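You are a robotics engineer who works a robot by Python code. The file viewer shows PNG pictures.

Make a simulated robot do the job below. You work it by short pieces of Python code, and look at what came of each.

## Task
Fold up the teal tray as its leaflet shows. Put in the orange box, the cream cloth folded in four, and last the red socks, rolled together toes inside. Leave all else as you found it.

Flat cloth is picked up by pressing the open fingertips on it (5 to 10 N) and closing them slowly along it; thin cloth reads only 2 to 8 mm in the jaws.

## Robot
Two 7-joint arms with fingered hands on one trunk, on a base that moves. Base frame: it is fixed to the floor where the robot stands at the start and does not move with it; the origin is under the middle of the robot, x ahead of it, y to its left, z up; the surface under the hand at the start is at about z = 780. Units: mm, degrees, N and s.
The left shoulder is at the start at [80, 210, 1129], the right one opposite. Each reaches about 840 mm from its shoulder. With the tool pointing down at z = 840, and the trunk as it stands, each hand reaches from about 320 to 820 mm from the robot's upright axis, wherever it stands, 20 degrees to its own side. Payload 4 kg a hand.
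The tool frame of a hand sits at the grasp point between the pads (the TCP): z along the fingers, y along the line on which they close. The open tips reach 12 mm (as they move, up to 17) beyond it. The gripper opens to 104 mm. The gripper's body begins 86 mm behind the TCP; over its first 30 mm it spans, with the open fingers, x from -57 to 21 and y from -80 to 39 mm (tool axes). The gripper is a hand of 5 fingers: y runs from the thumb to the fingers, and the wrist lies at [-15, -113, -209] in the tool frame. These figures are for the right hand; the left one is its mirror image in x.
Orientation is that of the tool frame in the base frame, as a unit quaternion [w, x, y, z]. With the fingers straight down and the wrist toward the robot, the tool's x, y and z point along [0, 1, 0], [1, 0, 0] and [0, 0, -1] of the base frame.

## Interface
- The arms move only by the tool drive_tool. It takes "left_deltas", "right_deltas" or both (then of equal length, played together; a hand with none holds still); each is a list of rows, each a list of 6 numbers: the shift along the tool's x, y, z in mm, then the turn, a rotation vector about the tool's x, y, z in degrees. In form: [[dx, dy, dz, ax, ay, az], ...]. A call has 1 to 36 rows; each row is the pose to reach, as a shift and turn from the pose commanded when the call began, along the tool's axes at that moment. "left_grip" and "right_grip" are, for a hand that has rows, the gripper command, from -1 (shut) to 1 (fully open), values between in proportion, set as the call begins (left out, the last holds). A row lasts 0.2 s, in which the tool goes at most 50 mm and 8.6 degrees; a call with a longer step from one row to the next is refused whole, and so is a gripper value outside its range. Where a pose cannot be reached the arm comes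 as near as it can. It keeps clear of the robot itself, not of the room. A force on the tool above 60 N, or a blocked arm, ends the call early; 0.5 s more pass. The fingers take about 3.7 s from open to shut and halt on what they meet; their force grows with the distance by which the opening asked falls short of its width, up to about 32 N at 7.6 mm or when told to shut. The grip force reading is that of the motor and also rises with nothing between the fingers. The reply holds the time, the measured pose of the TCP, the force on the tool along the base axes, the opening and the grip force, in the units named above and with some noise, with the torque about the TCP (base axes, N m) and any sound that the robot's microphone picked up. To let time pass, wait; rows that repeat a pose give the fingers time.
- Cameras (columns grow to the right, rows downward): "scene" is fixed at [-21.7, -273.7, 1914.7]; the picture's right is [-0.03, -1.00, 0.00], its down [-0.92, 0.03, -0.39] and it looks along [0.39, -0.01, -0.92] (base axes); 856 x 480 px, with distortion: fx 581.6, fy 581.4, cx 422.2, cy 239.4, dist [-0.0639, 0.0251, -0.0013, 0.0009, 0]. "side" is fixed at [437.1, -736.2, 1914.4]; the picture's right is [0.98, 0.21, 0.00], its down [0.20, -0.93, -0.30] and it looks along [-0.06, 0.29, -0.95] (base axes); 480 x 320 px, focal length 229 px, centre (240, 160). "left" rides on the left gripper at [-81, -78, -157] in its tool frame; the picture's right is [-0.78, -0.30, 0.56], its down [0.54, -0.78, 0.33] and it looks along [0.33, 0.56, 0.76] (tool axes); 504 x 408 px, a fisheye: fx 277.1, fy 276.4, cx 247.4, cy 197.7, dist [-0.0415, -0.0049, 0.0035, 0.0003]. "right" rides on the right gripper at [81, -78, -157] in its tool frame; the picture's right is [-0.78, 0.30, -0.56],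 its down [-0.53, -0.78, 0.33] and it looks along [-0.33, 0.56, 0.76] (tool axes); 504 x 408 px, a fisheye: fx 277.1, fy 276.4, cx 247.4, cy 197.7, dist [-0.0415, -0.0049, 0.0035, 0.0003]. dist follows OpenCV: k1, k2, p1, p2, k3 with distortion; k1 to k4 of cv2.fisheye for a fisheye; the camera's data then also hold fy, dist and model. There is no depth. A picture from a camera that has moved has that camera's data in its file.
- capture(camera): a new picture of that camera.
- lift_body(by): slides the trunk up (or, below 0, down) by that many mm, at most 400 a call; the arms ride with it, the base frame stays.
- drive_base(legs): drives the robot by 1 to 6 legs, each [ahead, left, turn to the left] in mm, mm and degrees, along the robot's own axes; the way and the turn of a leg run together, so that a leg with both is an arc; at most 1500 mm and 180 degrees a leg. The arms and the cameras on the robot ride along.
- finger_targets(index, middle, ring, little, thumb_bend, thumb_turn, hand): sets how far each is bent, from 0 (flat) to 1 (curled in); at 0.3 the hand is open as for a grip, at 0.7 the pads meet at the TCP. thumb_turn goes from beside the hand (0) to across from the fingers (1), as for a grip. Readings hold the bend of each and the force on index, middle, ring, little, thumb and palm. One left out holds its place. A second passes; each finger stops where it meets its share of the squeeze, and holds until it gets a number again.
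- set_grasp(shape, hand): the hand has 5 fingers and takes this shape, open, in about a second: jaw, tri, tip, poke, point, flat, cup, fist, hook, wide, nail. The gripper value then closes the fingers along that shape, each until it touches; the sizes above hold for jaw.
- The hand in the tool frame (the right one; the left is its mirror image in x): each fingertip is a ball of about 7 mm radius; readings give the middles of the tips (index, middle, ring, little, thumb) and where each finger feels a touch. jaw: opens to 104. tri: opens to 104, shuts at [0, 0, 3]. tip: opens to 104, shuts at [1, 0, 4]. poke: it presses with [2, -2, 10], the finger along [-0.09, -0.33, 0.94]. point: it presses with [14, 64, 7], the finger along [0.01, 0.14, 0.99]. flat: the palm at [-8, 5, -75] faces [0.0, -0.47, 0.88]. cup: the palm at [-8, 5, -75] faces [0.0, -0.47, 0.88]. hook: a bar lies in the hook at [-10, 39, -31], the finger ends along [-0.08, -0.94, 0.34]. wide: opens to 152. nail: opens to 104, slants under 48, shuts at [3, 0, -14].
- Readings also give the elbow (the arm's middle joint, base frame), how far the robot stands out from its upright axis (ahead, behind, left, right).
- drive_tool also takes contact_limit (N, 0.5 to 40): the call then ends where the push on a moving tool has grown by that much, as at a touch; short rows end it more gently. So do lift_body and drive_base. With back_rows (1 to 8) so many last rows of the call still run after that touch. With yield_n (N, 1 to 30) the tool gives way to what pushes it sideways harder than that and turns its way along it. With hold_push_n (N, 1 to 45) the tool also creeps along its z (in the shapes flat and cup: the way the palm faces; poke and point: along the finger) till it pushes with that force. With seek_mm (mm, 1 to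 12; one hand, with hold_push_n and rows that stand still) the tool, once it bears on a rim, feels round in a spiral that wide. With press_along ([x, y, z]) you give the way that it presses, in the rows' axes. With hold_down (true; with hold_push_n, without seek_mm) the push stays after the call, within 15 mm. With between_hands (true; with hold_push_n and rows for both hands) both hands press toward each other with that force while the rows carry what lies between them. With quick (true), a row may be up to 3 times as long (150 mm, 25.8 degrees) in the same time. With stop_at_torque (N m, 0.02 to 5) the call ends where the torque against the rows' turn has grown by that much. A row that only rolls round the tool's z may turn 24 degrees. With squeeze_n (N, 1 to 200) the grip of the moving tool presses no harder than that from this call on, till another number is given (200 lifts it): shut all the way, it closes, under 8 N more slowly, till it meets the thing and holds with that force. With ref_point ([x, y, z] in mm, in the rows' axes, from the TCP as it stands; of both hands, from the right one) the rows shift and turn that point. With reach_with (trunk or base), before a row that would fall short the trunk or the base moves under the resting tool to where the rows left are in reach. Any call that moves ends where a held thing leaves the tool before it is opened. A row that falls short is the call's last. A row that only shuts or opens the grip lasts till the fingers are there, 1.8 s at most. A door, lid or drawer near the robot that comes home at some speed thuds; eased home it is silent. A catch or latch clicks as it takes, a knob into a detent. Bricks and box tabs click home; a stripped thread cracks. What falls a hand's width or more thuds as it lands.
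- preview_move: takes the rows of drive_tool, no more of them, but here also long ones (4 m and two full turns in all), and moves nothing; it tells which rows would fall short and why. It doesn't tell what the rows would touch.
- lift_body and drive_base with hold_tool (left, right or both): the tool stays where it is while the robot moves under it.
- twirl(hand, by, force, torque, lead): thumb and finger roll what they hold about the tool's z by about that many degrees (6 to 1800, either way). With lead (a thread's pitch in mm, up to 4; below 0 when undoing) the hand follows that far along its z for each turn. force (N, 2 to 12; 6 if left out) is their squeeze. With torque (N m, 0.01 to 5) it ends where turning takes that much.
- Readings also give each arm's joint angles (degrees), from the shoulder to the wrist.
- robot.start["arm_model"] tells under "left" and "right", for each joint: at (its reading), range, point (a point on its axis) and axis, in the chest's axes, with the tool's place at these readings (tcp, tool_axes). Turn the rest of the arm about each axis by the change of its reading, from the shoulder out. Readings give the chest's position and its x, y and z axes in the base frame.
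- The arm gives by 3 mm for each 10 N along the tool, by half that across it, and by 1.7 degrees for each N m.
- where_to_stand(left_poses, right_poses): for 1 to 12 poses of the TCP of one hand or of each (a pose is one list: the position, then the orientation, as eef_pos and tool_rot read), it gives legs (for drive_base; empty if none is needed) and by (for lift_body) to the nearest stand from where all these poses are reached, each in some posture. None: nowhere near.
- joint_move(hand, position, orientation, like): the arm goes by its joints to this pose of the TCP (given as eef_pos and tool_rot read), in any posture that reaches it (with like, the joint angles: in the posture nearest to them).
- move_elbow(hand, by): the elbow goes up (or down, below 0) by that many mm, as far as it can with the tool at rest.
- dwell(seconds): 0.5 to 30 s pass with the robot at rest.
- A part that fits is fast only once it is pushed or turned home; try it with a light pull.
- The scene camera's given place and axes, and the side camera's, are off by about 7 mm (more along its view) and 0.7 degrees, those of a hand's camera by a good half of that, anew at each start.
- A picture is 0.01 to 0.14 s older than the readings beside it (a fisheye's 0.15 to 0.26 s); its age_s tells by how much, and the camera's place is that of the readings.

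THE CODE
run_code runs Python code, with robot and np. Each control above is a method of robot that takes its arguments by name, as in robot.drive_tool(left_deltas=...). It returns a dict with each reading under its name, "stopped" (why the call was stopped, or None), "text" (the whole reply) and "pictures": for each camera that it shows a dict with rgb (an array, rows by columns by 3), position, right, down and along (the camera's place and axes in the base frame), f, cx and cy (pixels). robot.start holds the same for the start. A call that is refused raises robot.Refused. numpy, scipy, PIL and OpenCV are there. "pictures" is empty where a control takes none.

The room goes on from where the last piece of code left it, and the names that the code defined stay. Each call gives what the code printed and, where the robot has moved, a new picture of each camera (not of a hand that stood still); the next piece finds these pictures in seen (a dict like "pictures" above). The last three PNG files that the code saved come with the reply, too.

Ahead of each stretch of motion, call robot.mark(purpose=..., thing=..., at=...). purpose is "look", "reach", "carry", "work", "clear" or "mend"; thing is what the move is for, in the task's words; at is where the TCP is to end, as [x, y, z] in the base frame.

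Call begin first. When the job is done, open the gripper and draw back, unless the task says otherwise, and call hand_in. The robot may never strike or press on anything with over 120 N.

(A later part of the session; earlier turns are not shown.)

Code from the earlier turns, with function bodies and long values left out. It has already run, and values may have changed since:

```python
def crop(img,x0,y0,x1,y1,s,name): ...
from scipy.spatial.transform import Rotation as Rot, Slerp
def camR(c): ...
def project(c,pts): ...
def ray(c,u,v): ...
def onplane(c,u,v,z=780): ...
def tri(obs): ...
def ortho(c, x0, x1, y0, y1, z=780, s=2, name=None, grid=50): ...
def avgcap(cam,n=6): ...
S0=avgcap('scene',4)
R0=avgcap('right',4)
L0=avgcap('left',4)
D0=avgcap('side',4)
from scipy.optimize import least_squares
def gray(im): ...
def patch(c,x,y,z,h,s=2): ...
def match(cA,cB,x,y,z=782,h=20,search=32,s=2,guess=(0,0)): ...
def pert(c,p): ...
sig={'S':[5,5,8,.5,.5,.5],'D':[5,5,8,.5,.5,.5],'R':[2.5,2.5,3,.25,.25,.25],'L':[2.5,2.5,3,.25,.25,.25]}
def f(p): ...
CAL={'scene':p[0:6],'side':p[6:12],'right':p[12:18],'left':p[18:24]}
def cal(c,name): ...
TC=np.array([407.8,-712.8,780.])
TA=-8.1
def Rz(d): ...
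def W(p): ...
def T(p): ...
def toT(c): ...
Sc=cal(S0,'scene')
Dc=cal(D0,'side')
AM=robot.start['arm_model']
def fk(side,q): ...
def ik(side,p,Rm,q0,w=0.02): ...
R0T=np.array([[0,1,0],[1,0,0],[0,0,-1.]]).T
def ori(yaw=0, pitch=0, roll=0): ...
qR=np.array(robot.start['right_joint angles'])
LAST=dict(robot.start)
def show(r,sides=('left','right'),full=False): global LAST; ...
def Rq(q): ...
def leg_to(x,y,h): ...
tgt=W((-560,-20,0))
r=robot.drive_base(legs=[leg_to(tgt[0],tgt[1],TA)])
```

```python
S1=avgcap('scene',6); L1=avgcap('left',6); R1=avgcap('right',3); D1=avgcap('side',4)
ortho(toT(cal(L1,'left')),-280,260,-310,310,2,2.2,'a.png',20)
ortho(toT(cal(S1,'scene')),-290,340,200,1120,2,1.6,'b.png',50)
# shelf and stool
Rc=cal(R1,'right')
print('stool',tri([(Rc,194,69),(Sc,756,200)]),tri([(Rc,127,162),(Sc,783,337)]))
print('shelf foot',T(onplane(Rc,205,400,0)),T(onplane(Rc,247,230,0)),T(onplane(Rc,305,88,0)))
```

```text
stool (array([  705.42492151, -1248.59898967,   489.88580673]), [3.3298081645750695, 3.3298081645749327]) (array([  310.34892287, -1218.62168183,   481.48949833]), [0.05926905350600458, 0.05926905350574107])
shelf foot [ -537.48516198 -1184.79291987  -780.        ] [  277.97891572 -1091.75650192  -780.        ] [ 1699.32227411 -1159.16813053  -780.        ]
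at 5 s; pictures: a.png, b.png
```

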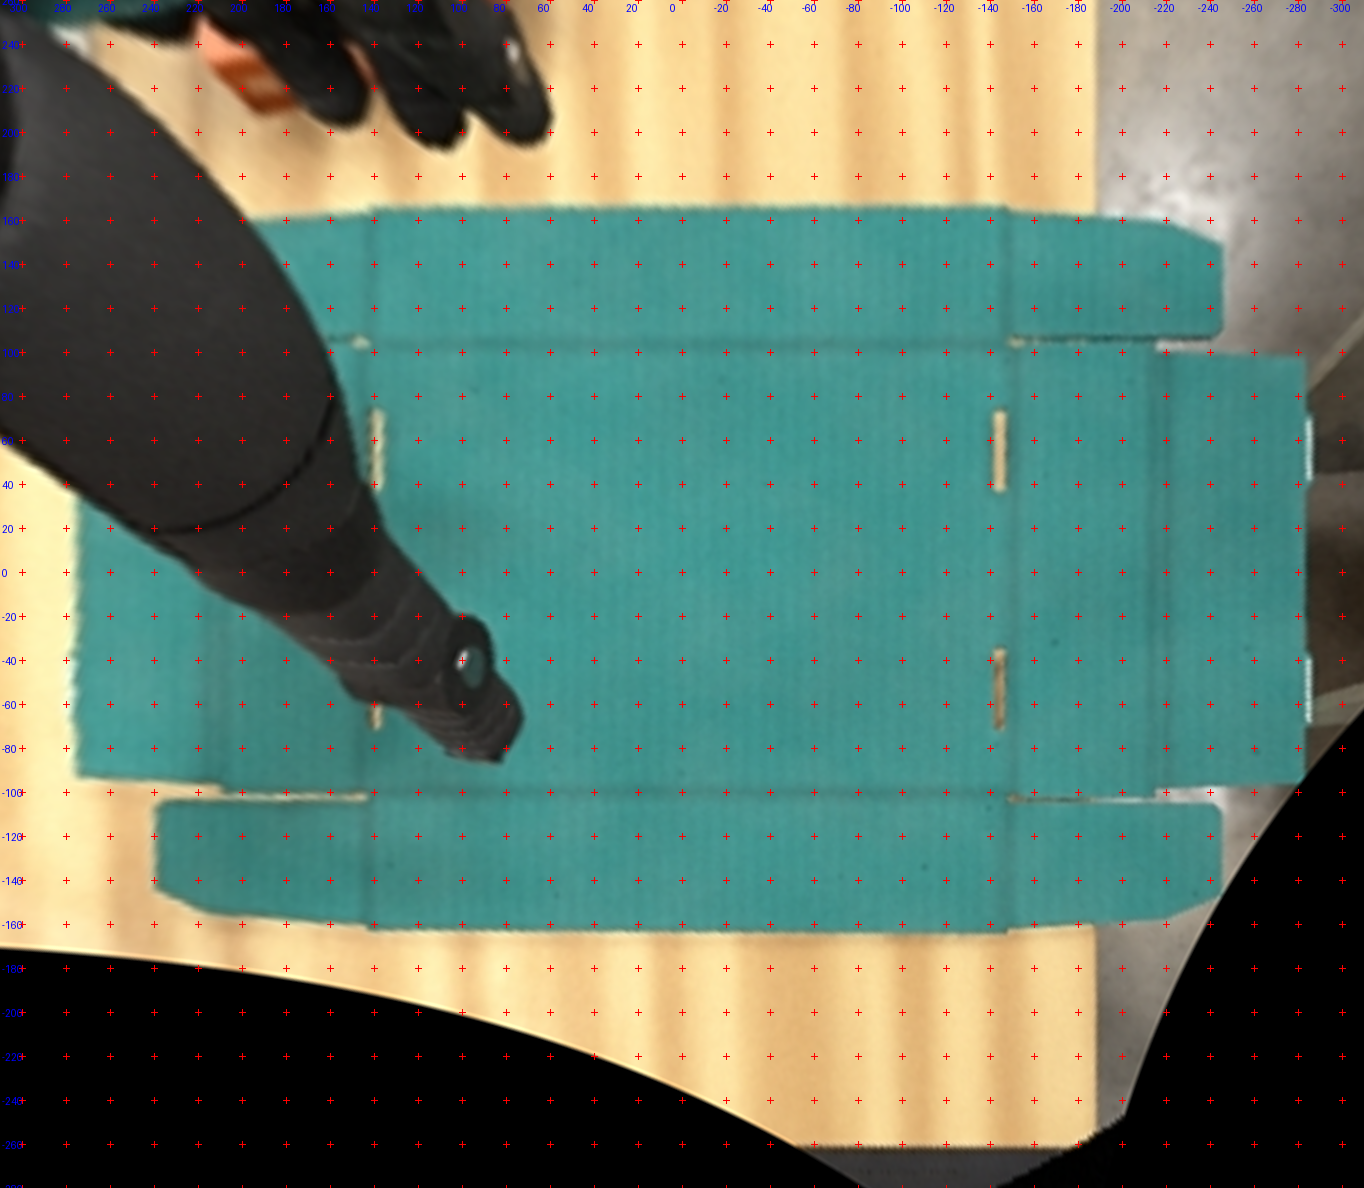

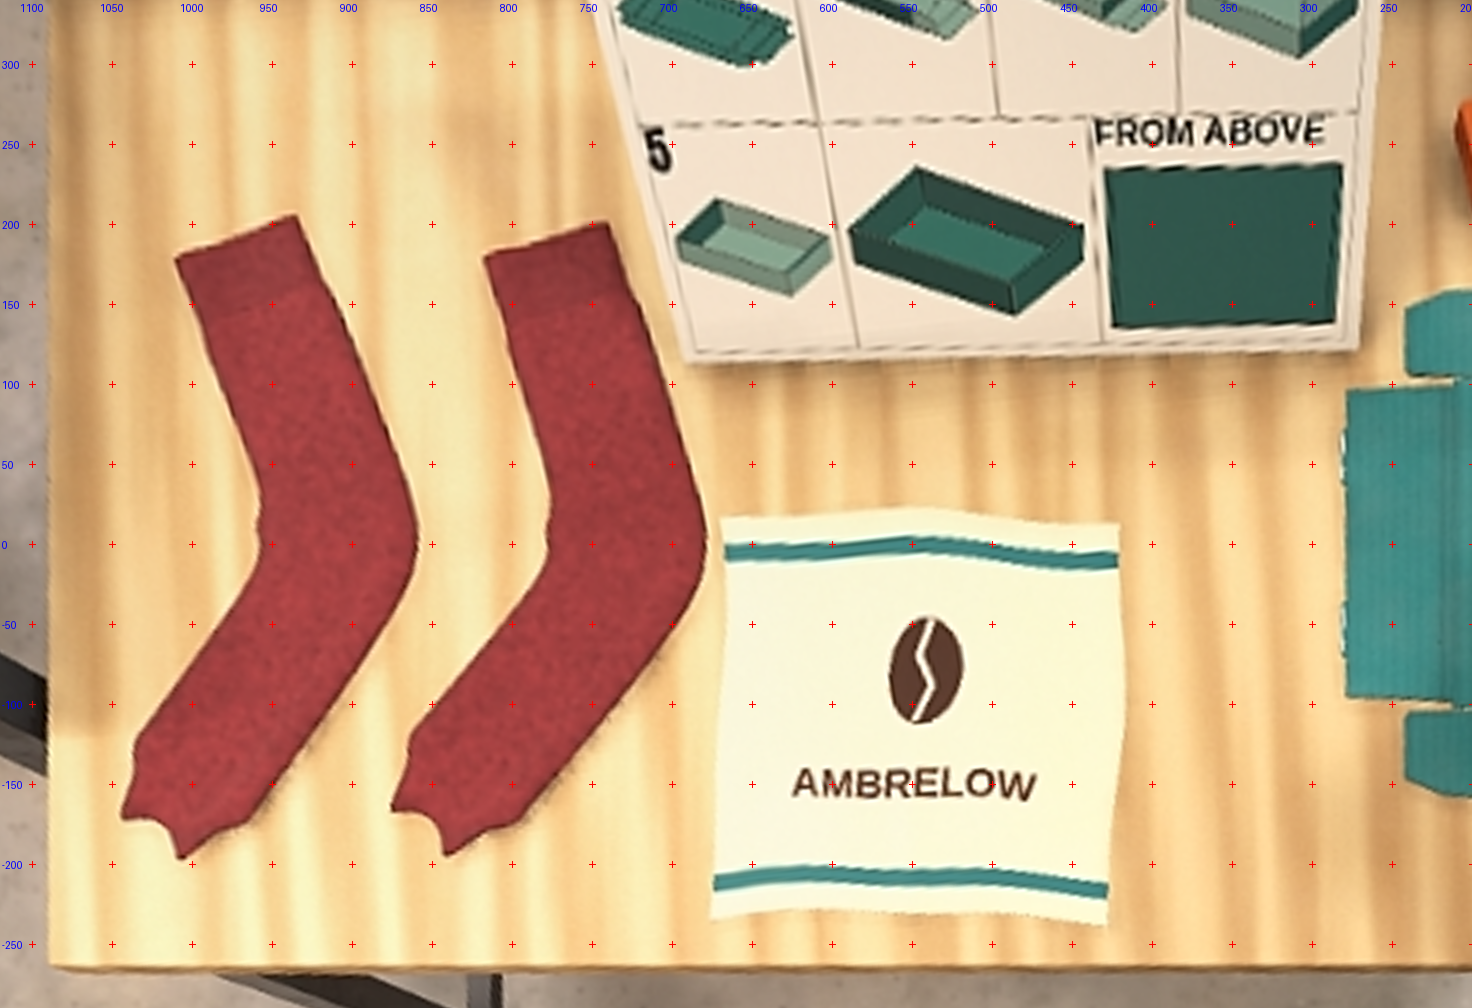

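```python
from scipy.interpolate import PchipInterpolator
def poseT(side,r=None):
    r=r or LAST
    return T(r[side+'_eef_pos']), Rz(TA).T@Rq(r[side+'_tool_rot'])
def angs(Rm):
    M=Rm@R0T.T; e=Rot.from_matrix(M).as_euler('ZYX',degrees=True); return np.array([e[0],-e[1],e[2]])
def dense(start,wps,smooth=True,n=400):
    ps=np.array([start[0]]+[np.array(w[0],float) for w in wps]); Rs=[start[1]]+[w[1] for w in wps]
    d=[max(np.linalg.norm(ps[i+1]-ps[i]),np.degrees(Rot.from_matrix(Rs[i+1]@Rs[i].T).magnitude())*5.5,1e-3) for i in range(len(wps))]
    s=np.r_[0,np.cumsum(d)]; u=np.linspace(0,s[-1],n)
    if smooth and len(ps)>2: pp=PchipInterpolator(s,ps)(u)
    else: pp=np.stack([np.interp(u,s,ps[:,k]) for k in range(3)],1)
    rr=Slerp(s,Rot.from_matrix(np.array(Rs)))(np.clip(u,0,s[-1]))
    return pp,rr
def cost(pp,rr,v,w):
    dp=np.linalg.norm(np.diff(pp,axis=0),axis=1)/v; dr=np.degrees((rr[1:]*rr[:-1].inv()).magnitude())/w
    return np.r_[0,np.cumsum(np.maximum(np.maximum(dp,dr),1e-9))]
def ease(n,on=True):
    v=np.ones(n)
    if on and n>=4:
        v[0]=v[-1]=0.45
        if n>=8: v[1]=v[-2]=0.8
    return np.cumsum(v)/v.sum(), v.sum()
def rows_for(paths,v=42,w=7.5,easing=True,smooth=True,starts=None):
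    D={};need=0
    for s,wps in paths.items():
        st=(starts or {}).get(s) or poseT(s)
        pp,rr=dense(st,wps,smooth); c=cost(pp,rr,v,w); D[s]=(st,pp,rr,c); need=max(need,c[-1])
    n=1
    while ease(n,easing)[1]<need-1e-6: n+=1
    fr,_=ease(n,easing); out={}
    for s,(st,pp,rr,c) in D.items():
        idx=np.interp(fr*c[-1],c,np.arange(len(c))); sl=Slerp(np.arange(len(c)),rr)(np.clip(idx,0,len(c)-1))
        P_=np.stack([np.interp(idx,np.arange(len(c)),pp[:,k]) for k in range(3)],1)
        out[s+'_deltas']=[[round(float(x),2) for x in np.r_[st[1].T@(P_[i]-st[0]),np.degrees(Rot.from_matrix(st[1].T@sl[i].as_matrix()).as_rotvec())]] for i in range(n)]
    return out
CMD={}
def go(left=None,right=None,v=42,w=7.5,easing=True,smooth=True,preview=False,hold=0,quiet=False,**kw):
    paths={k:p for k,p in(('left',left),('right',right)) if p}
    rows=rows_for(paths,v,w,easing,smooth,CMD)
    if hold:
        for k in rows: rows[k]=rows[k]+[rows[k][-1]]*hold
    if preview:
        r=robot.preview_move(**rows); print(len(list(rows.values())[0]),'rows;',r['text']); return r
    r=robot.drive_tool(**rows,**kw)
    for s,p in paths.items():
        if r['stopped'] is None and not any(k in kw for k in('hold_push_n','yield_n')) and np.linalg.norm(poseT(s,r)[0]-p[-1][0])<6: CMD[s]=(np.array(p[-1][0],float),p[-1][1])
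        else: CMD.pop(s,None)
    global LAST; LAST=r
    if not quiet: show(r,tuple(paths))
    return r
def mark(purpose,thing,p): robot.mark(purpose=purpose,thing=thing,at=[round(float(x)) for x in W(p)])
def tips(side,r=None):
    r=r or LAST; p,R=poseT(side,r); return np.array(r[side+'_fingertips'])@R.T+p
mark('reach','teal tray, far long wall',(140,-215,-10))
r=robot.set_grasp(shape='hook',hand='right'); show(r,('right',)); print(r['right_fingertips'],r['right_bend'])
c=robot.capture(camera='right')['pictures']['right']; crop(c['rgb'],100,50,504,408,2.5,'a.png')
```

```text
t 6.2 stopped: None
right T [-250.5 -661.1  112.5] F [-1.6  0.3  0.4] gap 40.0 gf 0.0 ff [0.0, 0.0, 0.0, 0.0, 0.1, 0.0] q [  89.   51.  -22.   76.   53. -102.  -50.]
[[8.4, 33.2, -15.8], [-10.4, 38.4, -10.0], [-28.2, 35.1, -14.1], [-46.6, 23.6, -28.4], [49.0, 49.7, -42.9]] [0.58, 0.51, 0.55, 0.63, 0.75, 0.16]
at 6 s; pictures: scene, right, side, a.png
```

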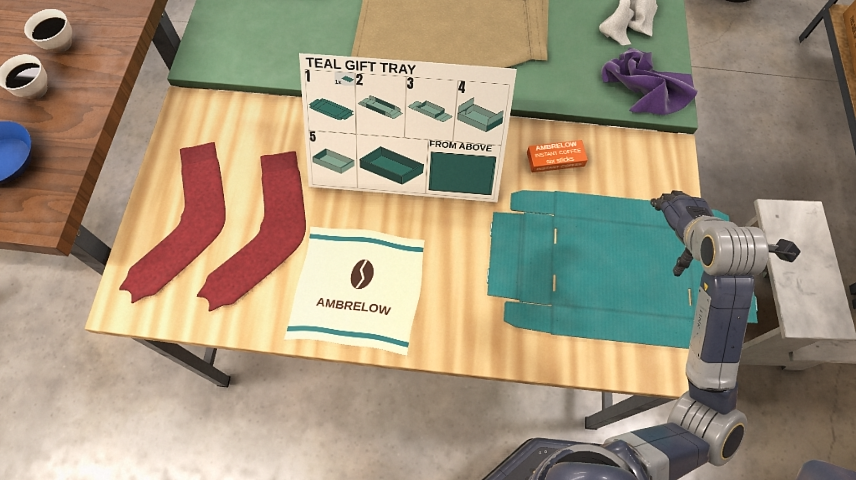

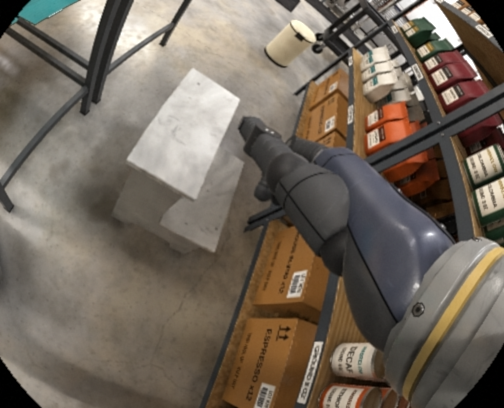

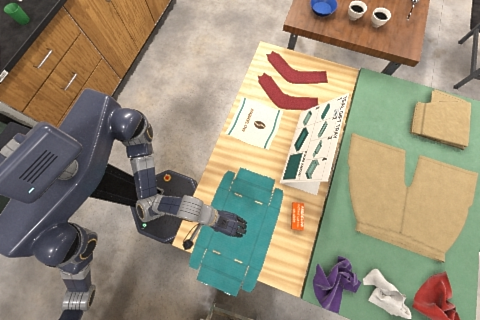

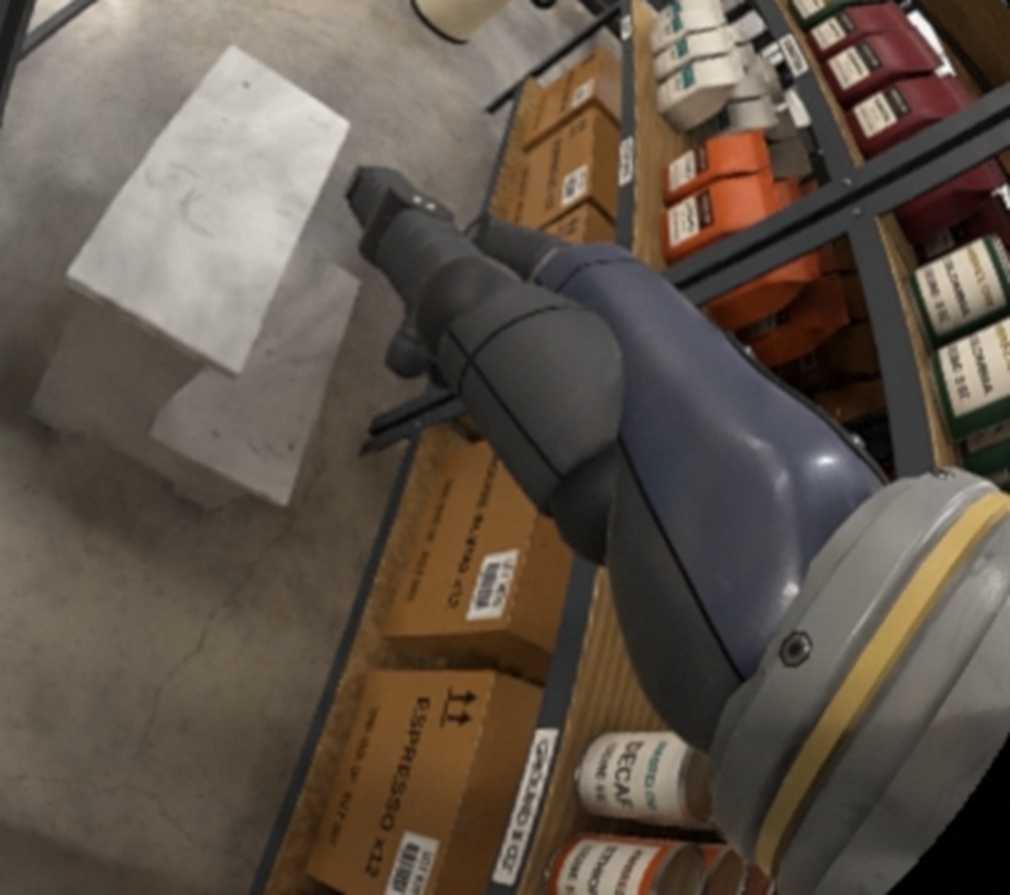

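```python
HOOK=np.array(LAST['right_fingertips'])
def at(tip_local,p,Rm): return (np.array(p,float)-Rm@np.array(tip_local,float),Rm)
def farwall(th,l,rho=46,off=8):
    t=np.radians(th); return np.array([101.5+rho*np.cos(t)+off*np.sin(t),l,1+rho*np.sin(t)-off*np.cos(t)])
def hook_or(th): return ori(np.interp(th,[0,90,130],[10,11,8]),0,np.interp(th,[0,40,90,130],[16,14,6,0]))
for th in (0,20,45,70,90,110,130):
    p,Rm=at(HOOK[0],farwall(th,-202),hook_or(th)); tp=HOOK@Rm.T+p; t=np.radians(th)
    print(th,'normal dist',np.round((tp[:,0]-101.5)*np.sin(t)-(tp[:,2]-1)*np.cos(t),1),'rho',np.round((tp[:,0]-101.5)*np.cos(t)+(tp[:,2]-1)*np.sin(t)),'l',np.round(tp[:,1]))
Rr=at(HOOK[0],(184,-203,45),hook_or(0))
Lh=((-15,30,26),ori(-90))
go(left=[((-20,10,130),ori(-55)),Lh],right=[((-20,-400,110),ori(6,0,8)),Rr],preview=True)
```

```text
0 normal dist [  8.   18.8  19.7  11.  -29.2] rho [46. 54. 54. 46. 57.] l [-202. -217. -236. -259. -168.]
20 normal dist [  8.   20.6  21.2  10.1 -22.9] rho [46. 50. 50. 46. 68.] l [-202. -217. -236. -259. -167.]
45 normal dist [  8.   20.8  20.9   8.8 -10. ] rho [46. 45. 45. 46. 78.] l [-202. -218. -236. -259. -166.]
70 normal dist [ 8.  18.9 18.6  7.8  5.6] rho [46. 41. 42. 50. 80.] l [-202. -218. -237. -259. -164.]
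90 normal dist [ 8.  16.6 16.8  9.3 17. ] rho [46. 38. 40. 53. 77.] l [-202. -219. -237. -259. -162.]
110 normal dist [ 8.  13.4 14.2 11.  27.2] rho [46. 37. 40. 55. 70.] l [-202. -219. -238. -258. -161.]
130 normal dist [ 8.  10.2 12.3 14.7 33.6] rho [46. 37. 40. 57. 60.] l [-202. -220. -238. -258. -159.]
17 rows; every row is in reach
left fingertips at the last pose, as now bent (base frame): [[382.0, -737.0, 804.0], [399.0, -740.0, 803.0], [416.0, -743.0, 807.0], [431.0, -742.0, 826.0], [405.0, -622.0, 805.0]]
right fingertips at the last pose, as now bent (base frame): [[561.0, -939.0, 826.0], [567.0, -954.0, 816.0], [562.0, -974.0, 814.0], [553.0, -995.0, 823.0], [575.0, -906.0, 864.0]]
at 6 s; pictures: scene, side
```

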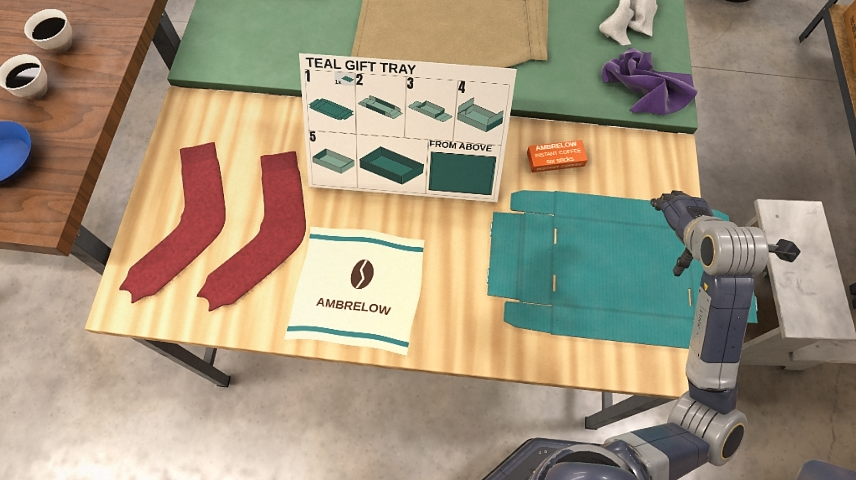

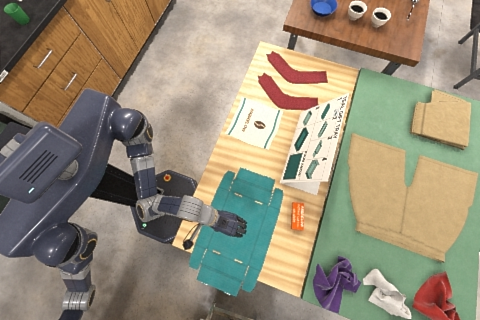

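```python
mark('reach','teal tray',Lh[0])
r=go(left=[((-20,10,130),ori(-55)),Lh],right=[((-20,-400,110),ori(6,0,8)),Rr])
print(r['left_elbow'],r['right_elbow'],r['chest position'])
```

```text
t 10.8 stopped: None
left T [-15.5  30.6  26.4] F [ 1.  -0.2  3.5] gap 103.6 gf 0.0 ff [0.0, 0.0, 0.0, 0.0, 0.0, 0.0] q [ -29.   54.   51.   64.   -2. -109.  -96.]
right T [ 150.9 -211.    28.6] F [-0.5  0.7 -0.2] gap 40.0 gf 0.0 ff [0.1, 0.1, 0.0, 0.0, 0.0, 0.0] q [ 18.  58. -33.  44.  46. -61.  -5.]
left joints allow a turn about the tool's z of: [70.0, -230.0]
right joints allow a turn about the tool's z of: [80.0, -30.0]
[138.0, -624.0, 942.0] [118.0, -1004.0, 956.0] [-144.2, -666.1, 1128.2]
at 11 s; pictures: scene, right, left, side
```

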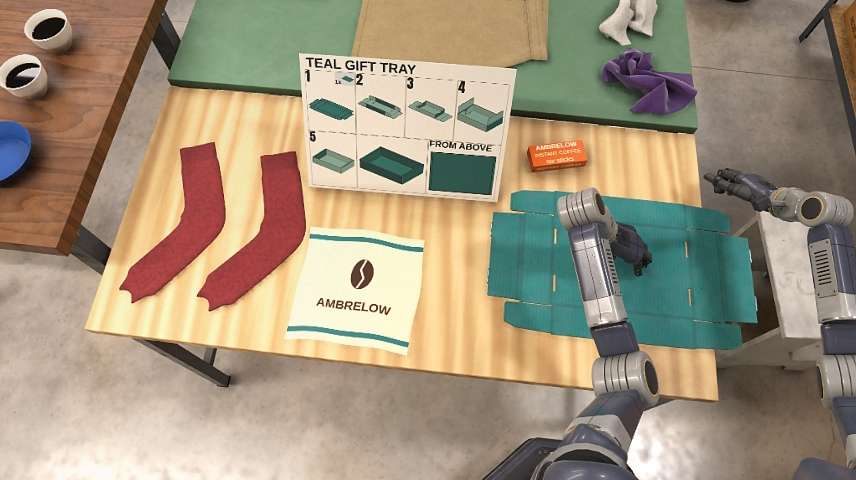

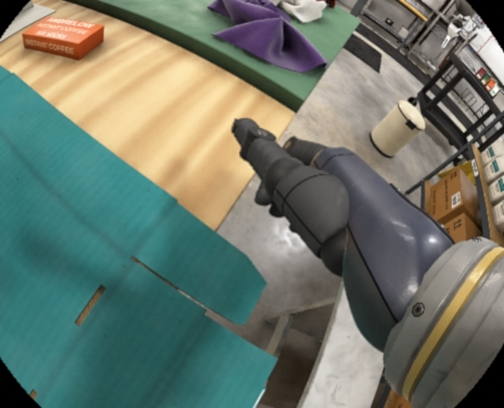

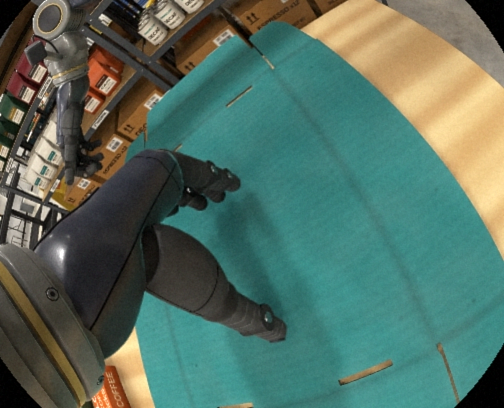

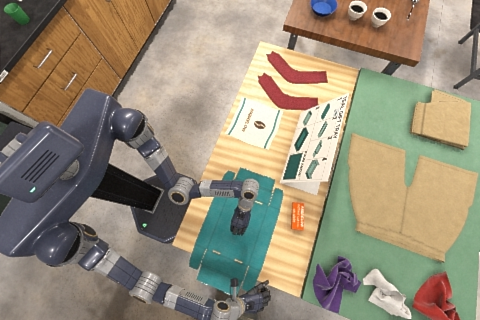

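```python
R2=avgcap('right',5); L2=avgcap('left',5); S2=avgcap('scene',5)
ortho(toT(cal(R2,'right')),-120,260,-310,100,2,2.5,'a.png',20)
ortho(toT(cal(L2,'left')),-200,200,-260,220,2,2.3,'b.png',20)
```

```text
at 11 s; pictures: a.png, b.png
```

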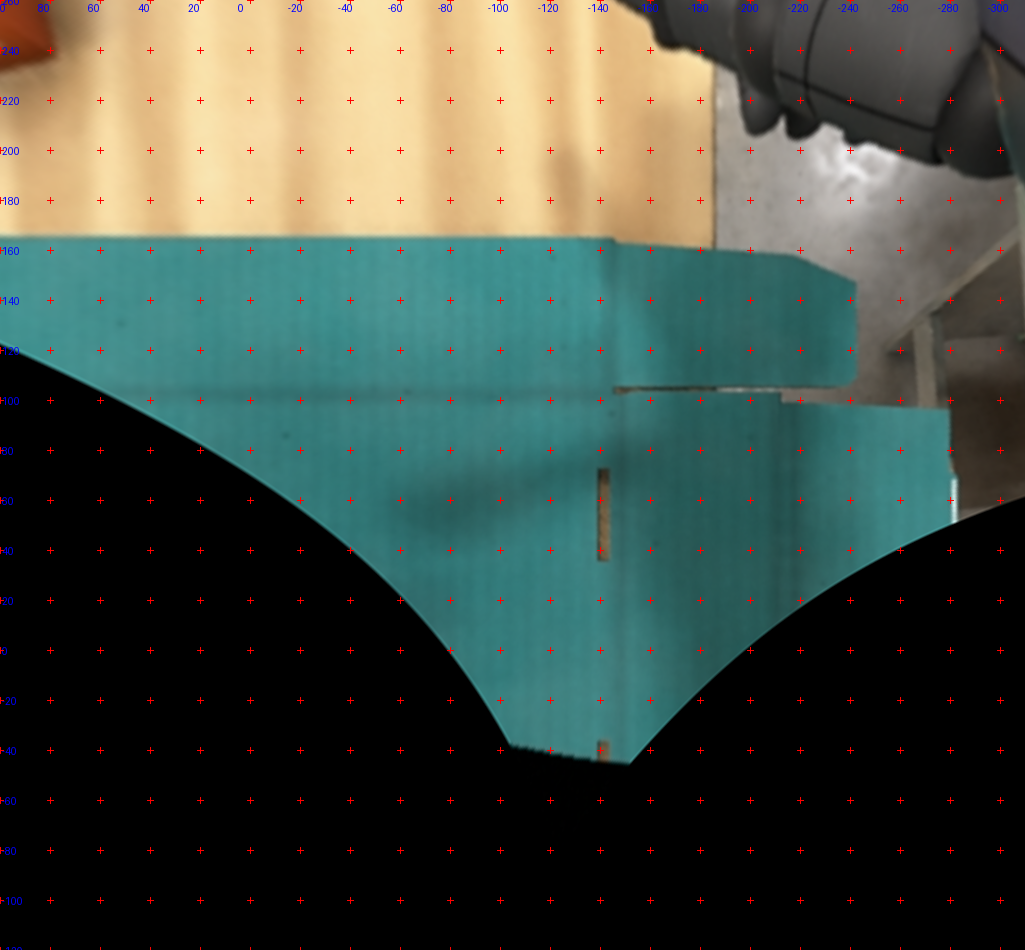

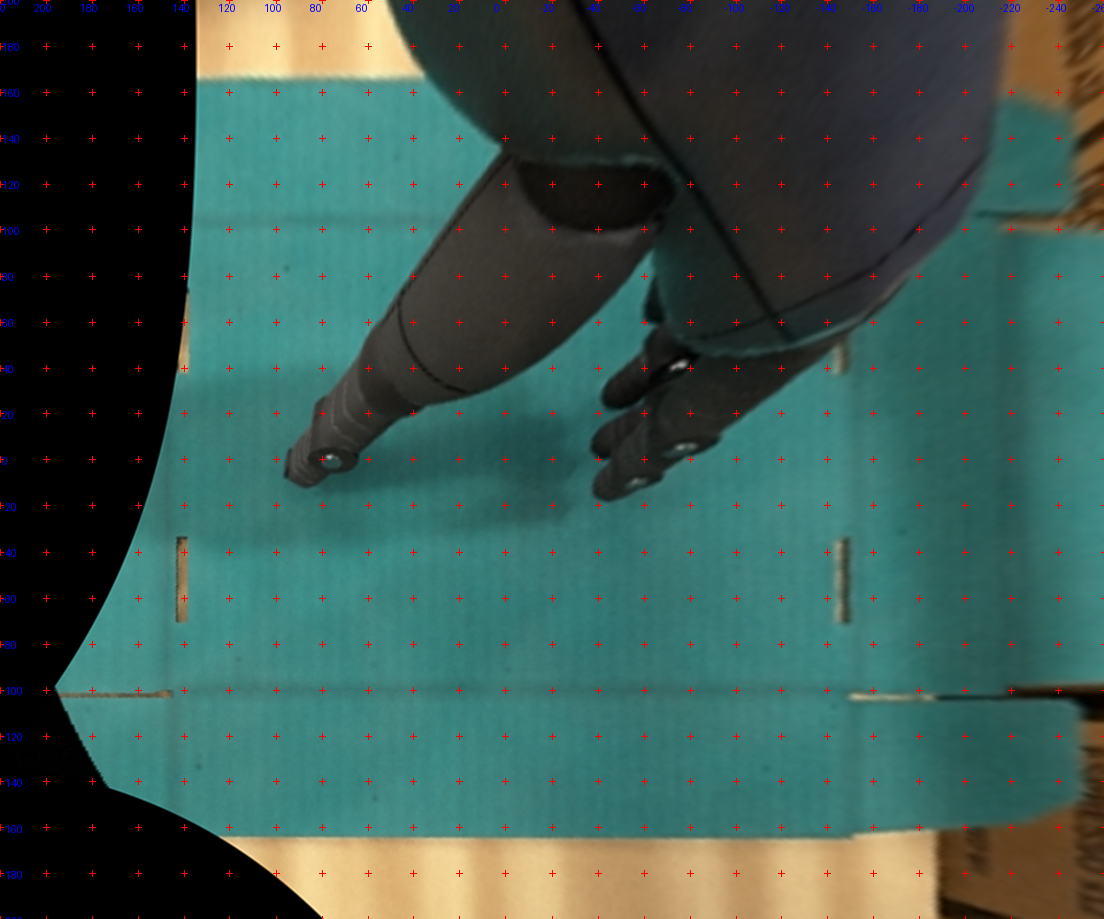

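```python
views={'S0':('scene',S0),'S1':('scene',S1),'S2':('scene',S2),'R0':('right',R0),'R2':('right',R2),'L0':('left',L0),'L1':('left',L1),'L2':('left',L2),'D0':('side',D0),'D1':('side',D1)}
F={'slotLF':(54,141.5),'slotLN':(-54,141.5),'slotRF':(54,-141.5),'slotRN':(-54,-141.5),'cLF':(103,147),'cLN':(-103,147),'cRF':(103,-147),'cRN':(-103,-147),'inLF':(95,279),'inLN':(-95,279),'earLF':(150,235),'earLN':(-150,235),'earRF':(150,-235),'earRN':(-150,-235),'tRF':(161,-186),'tRN':(-161,-186),
'clothFR':(14,421),'clothFL':(17,668),'clothNR':(-235,427),'bean':(-78,541),'A':(-150,615)}
obs2=[]
for n,(x,y) in F.items():
    ref=toT(cal(S0,'scene')); uv0=project(ref,[[x,y,2]])[0]; lst=[]
    for vn,(cn,c) in views.items():
        if vn=='S0' or vn[0]=='S': continue
        cc=toT(cal(c,cn)); uv=project(cc,[[x,y,2]])[0]; H,Wd=c['rgb'].shape[:2]
        if not(15<uv[0]<Wd-15 and 15<uv[1]<H-15): continue
        m=match(ref,cc,x,y,z=2,h=22,search=9)
        if m[2]>(0.7 if 'slot' in n or n[0]=='c' and n[1] in 'LR' else 0.9) and max(abs(m[0]-x),abs(m[1]-y))<8:
            lst.append((vn,n,project(cc,[[m[0],m[1],2]])[0]))
    if lst: obs2+=lst+[('S0',n,uv0)]; print(n,[l[0] for l in lst])
nm=sorted(set(o[1] for o in obs2)); order=['scene','side','right','left']; sg={'scene':sig['S'],'side':sig['D'],'right':sig['R'],'left':sig['L']}
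def f2(p):
    r=[]; cs={vn:toT(pert(c,p[6*order.index(cn):][:6])) for vn,(cn,c) in views.items()}
    for i,k in enumerate(order): r+=list(p[6*i:6*i+6]/np.array(sg[k]))
    r.append((p[24]-2)/4)
    for vn,n,uv in obs2:
        j=nm.index(n); r+=list((project(cs[vn],[[p[25+2*j],p[26+2*j],p[24]]])[0]-uv)/0.5)
    return np.array(r)
s2=least_squares(f2,np.r_[np.concatenate([CAL[k] for k in order]),2,np.array([F[n] for n in nm]).ravel()],loss='soft_l1'); p=s2.x
CAL={k:p[6*i:6*i+6] for i,k in enumerate(order)}
print({k:np.round(v,2) for k,v in CAL.items()},p[24],np.std(s2.fun))
print({n:np.round(p[25+2*j:27+2*j]-F[n],1).tolist() for j,n in enumerate(nm)})
mark('work','teal tray: hold the base down and slide its end over the table edge',(-15,-40,12))
r=robot.drive_tool(left_deltas=[[0,0,6,0,0,0],[0,0,10,0,0,0],[0,0,10,0,0,0]],hold_push_n=10); show(r,('left',)); print(tips('left'))
```

```text
slotLF ['R0', 'D0', 'D1']
slotLN ['D0', 'D1']
slotRF ['L1', 'D0', 'D1']
slotRN ['L1']
cLN ['L1']
cRF ['L1']
inLF ['R0', 'D0', 'D1']
inLN ['R0', 'L1', 'D0', 'D1']
earLF ['R0', 'D0', 'D1']
earLN ['R0', 'D0', 'D1']
earRF ['D0', 'D1']
tRF ['D0', 'D1']
tRN ['R0', 'L1', 'L2']
clothFR ['R0', 'L1', 'D0', 'D1']
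clothFL ['L0', 'D0', 'D1']
clothNR ['D0']
bean ['L0']
A ['L0']
{'scene': array([ 0.48, -3.29, -7.63, -0.69, -0.31,  0.01]), 'side': array([-1.4 , -1.38, -4.98, -0.06,  0.65,  0.11]), 'right': array([ 0.15,  0.49, -1.83,  0.01,  0.01,  0.29]), 'left': array([ 2.99, -0.31,  1.37,  0.09,  0.18,  0.03])} 0.979546221868909 0.3554308884039691
{'A': [-1.3, -0.4], 'bean': [-0.9, -0.7], 'cLN': [-0.1, -1.6], 'cRF': [1.1, -2.5], 'clothFL': [-0.9, 0.2], 'clothFR': [-0.3, -1.2], 'clothNR': [-1.0, -0.9], 'earLF': [0.2, -1.5], 'earLN': [0.1, -1.5], 'earRF': [1.4, -2.9], 'inLF': [0.2, -1.3], 'inLN': [0.2, -1.2], 'slotLF': [0.5, -1.7], 'slotLN': [-0.1, -1.5], 'slotRF': [1.3, -2.8], 'slotRN': [1.0, -3.0], 'tRF': [1.1, -3.4], 'tRN': [-0.2, -3.3]}
t 11.9 stopped: None
left T [-15.9  30.7  16.2] F [-0.3  2.1  3.7] gap 103.6 gf 0.1 ff [0.1, 0.0, 0.1, 0.1, 0.0, 0.0] q [ -29.   53.   51.   64.   -2. -108.  -96.]
left joints allow a turn about the tool's z of: [70.0, -230.0]
[[-22.19344862 -27.25314849  13.32095395]
 [ -4.5929274  -28.59509175  11.28604829]
 [ 11.71831142 -29.14038029  15.95361173]
 [ 26.84613969 -26.08759981  34.92304355]
 [-15.67869162  89.56922432  14.29108403]]
at 12 s; pictures: scene, left, side
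```

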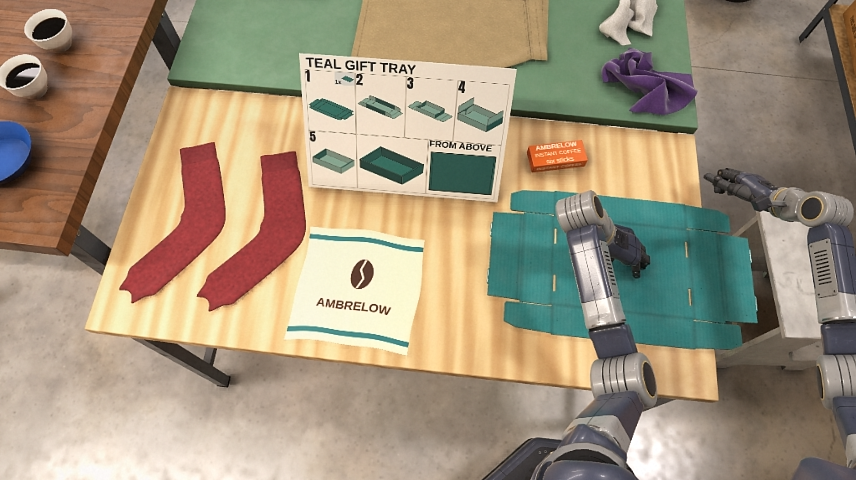

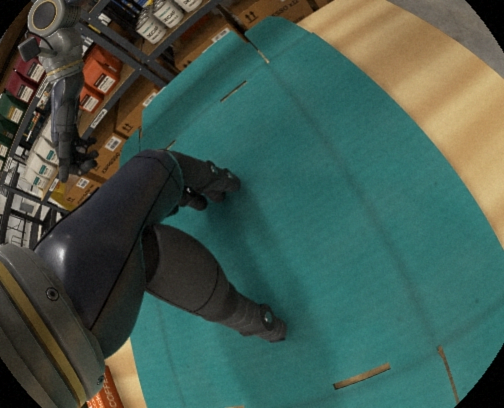

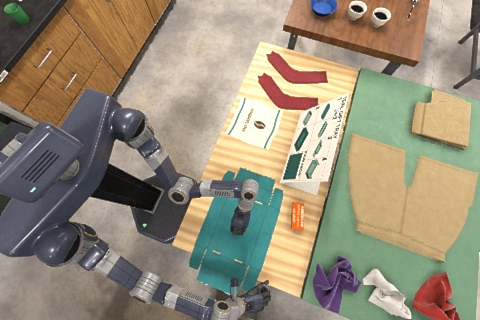

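```python
CMD.pop('left',None)
rows=[[0,0,0,0,0,0]]*5+[[0,y,0,0,0,0] for y in (6,18,32,46,59,67,70,70)]
r=robot.drive_tool(left_deltas=rows,hold_push_n=11,hold_down=True); show(r,('left',)); print(tips('left'))
R3=avgcap('right',3)
ortho(toT(cal(R3,'right')),-60,240,-370,30,1.5,2.5,'a.png',20)
```

```text
t 15.0 stopped: None
left T [-15.  -38.5  13.8] F [ 1.2  4.7 10.4] gap 104.0 gf 0.1 ff [0.0, 7.7, 0.0, 0.1, 0.3, 0.0] q [ -36.   54.   50.   60.   -0. -101.  -90.]
left joints allow a turn about the tool's z of: [50.0, -200.0]
[[-21.2047686  -96.47729487  11.89024975]
 [ -3.78256476 -99.30832948  10.63245156]
 [ 12.69048333 -98.24774741  14.80184628]
 [ 27.67345873 -94.83201328  33.82428588]
 [-15.33283926  21.16751408  11.544744  ]]
at 15 s; pictures: scene, left, side, a.png
```

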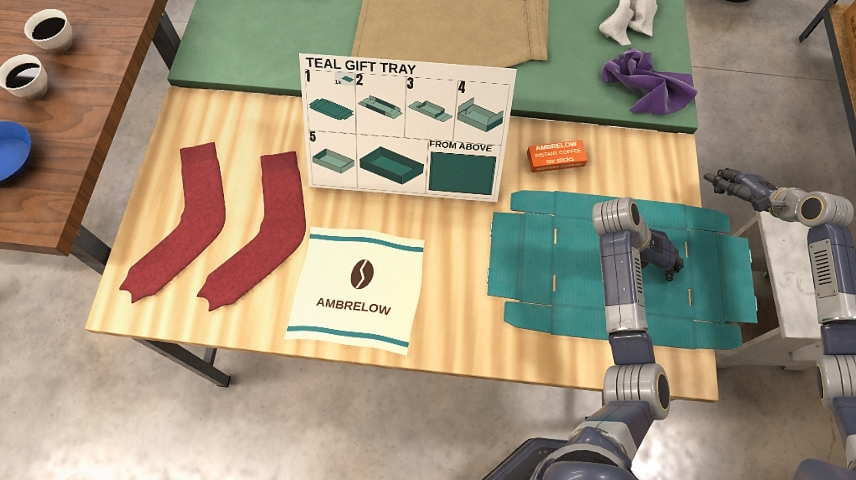

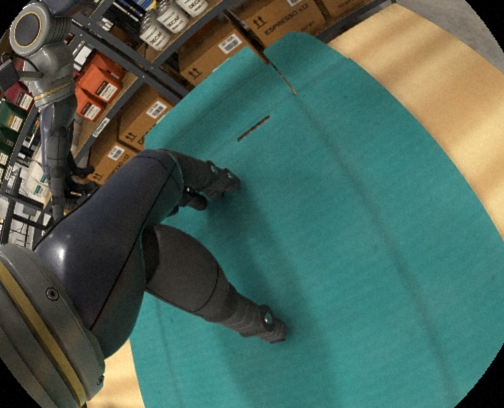

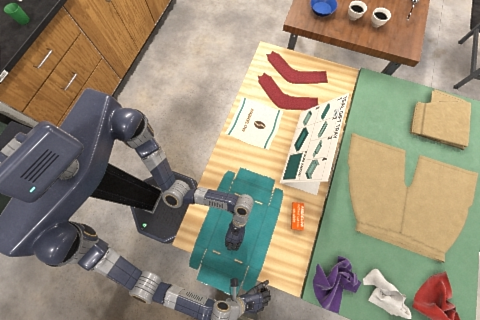

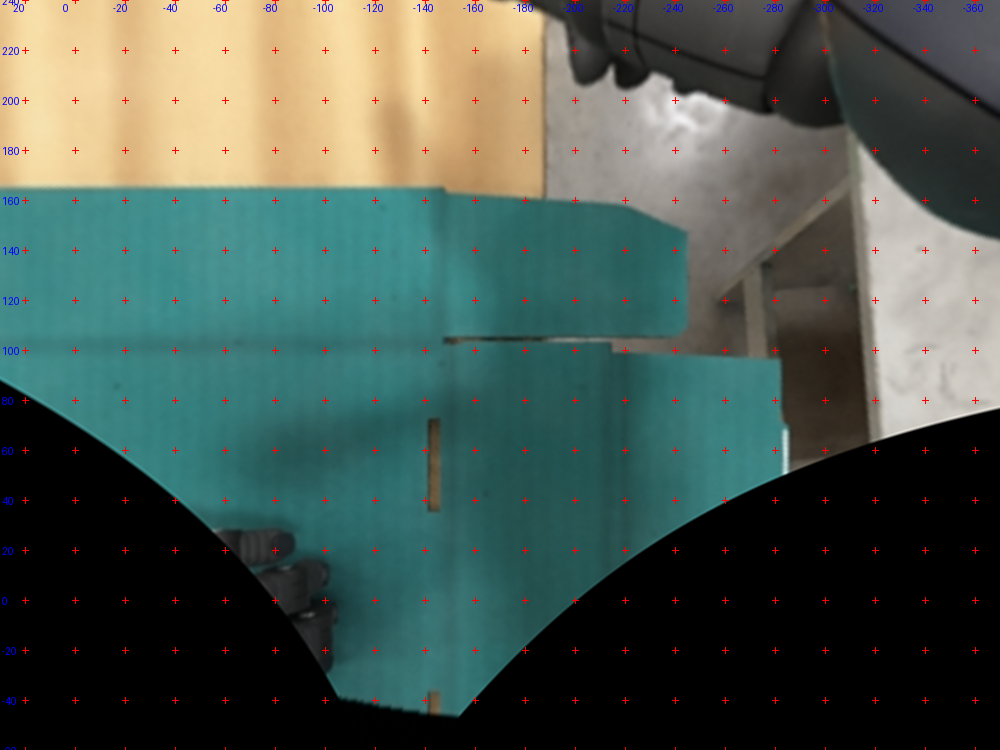

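```python
L3=avgcap('left',8); R3=avgcap('right',8)
crop(L3['rgb'],165,145,255,220,12,'a.png'); crop(L3['rgb'],220,280,305,355,12,'b.png'); crop(R3['rgb'],0,250,110,400,8,'c.png')
print(project(cal(L3,'left'),W(tips('left'))), project(cal(R3,'right'),W(tips('left'))))
print(LAST['text'])
```

```text
[[233.23112309 181.86640878]
 [217.56074097 191.42262967]
 [200.51252115 201.08025222]
 [172.90363716 206.12468785]
 [274.61911374 328.25884348]] [[ -5.35574877 333.13060688]
 [  7.01344731 320.09097609]
 [ 13.51063394 302.68254175]
 [  9.2521905  278.89678432]
 [-63.48698057 228.34767769]]
t: 15.0
left_eef_pos: [387.5, -748.8, 793.8]
left_tool_rot: [0.009, 0.998, -0.068, 0.002]
left_ft_force: [1.9, 4.5, 10.4]
left_still pressing with: 11
left_wrist_torque: [-0.52, 0.17, -0.06]
left_finger_gap: 104.0
left_grip_force: 0.1
left_shape: jaw
left_bend: [0.3, 0.29, 0.3, 0.3, 0.29, 0.97]
left_finger forces: [0.0, 7.7, 0.0, 0.1, 0.3, 0.0]
left_fingertips: [[-6.5, 57.9, 2.9], [10.9, 60.8, 4.3], [27.4, 59.9, 0.2], [42.5, 56.9, -18.8], [0.0, -59.7, 1.2]]
left_touch: [-, [7.1, 64.9, 11.0], -, -, -]
left_joint angles: [-35.5, 53.8, 50.3, 60.1, -0.3, -100.7, -90.0]
left_elbow: [120.0, -641.0, 941.0]
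right_eef_pos: [527.2, -942.8, 809.1]
right_tool_rot: [-0.099, 0.688, 0.713, 0.095]
right_ft_force: [-0.6, 0.9, -0.6]
right_wrist_torque: [0.05, -0.1, 0.0]
right_finger_gap: 40.0
right_grip_force: 0.1
right_shape: hook
right_bend: [0.59, 0.52, 0.58, 0.68, 0.34, 0.14]
right_finger forces: [0.1, 0.1, 0.0, 0.1, 0.0, 0.0]
right_fingertips: [[7.7, 33.0, -16.1], [-10.4, 37.1, -10.1], [-27.8, 30.7, -15.1], [-46.9, 20.6, -29.4], [49.1, 48.8, -41.3]]
right_joint angles: [18.4, 58.3, -32.7, 43.5, 46.4, -61.0, -5.1]
right_elbow: [118.0, -1003.0, 957.0]
left joints allow a turn about the tool's z of: [50.0, -200.0]
trunk travel left (down, up): [-504.0, 336.0]
robot x, y, heading: [-149.5, -664.9, -8.0]
stands out: [790.0, 270.0, 300.0, 360.0]
chest position: [-145.1, -665.7, 1128.3]
chest axes: [[0.9902, -0.1399, -0.0025], [0.1399, 0.9902, 0.0003], [0.0024, -0.0007, 1.0]]
at 15 s; pictures: a.png, b.png, c.png
```

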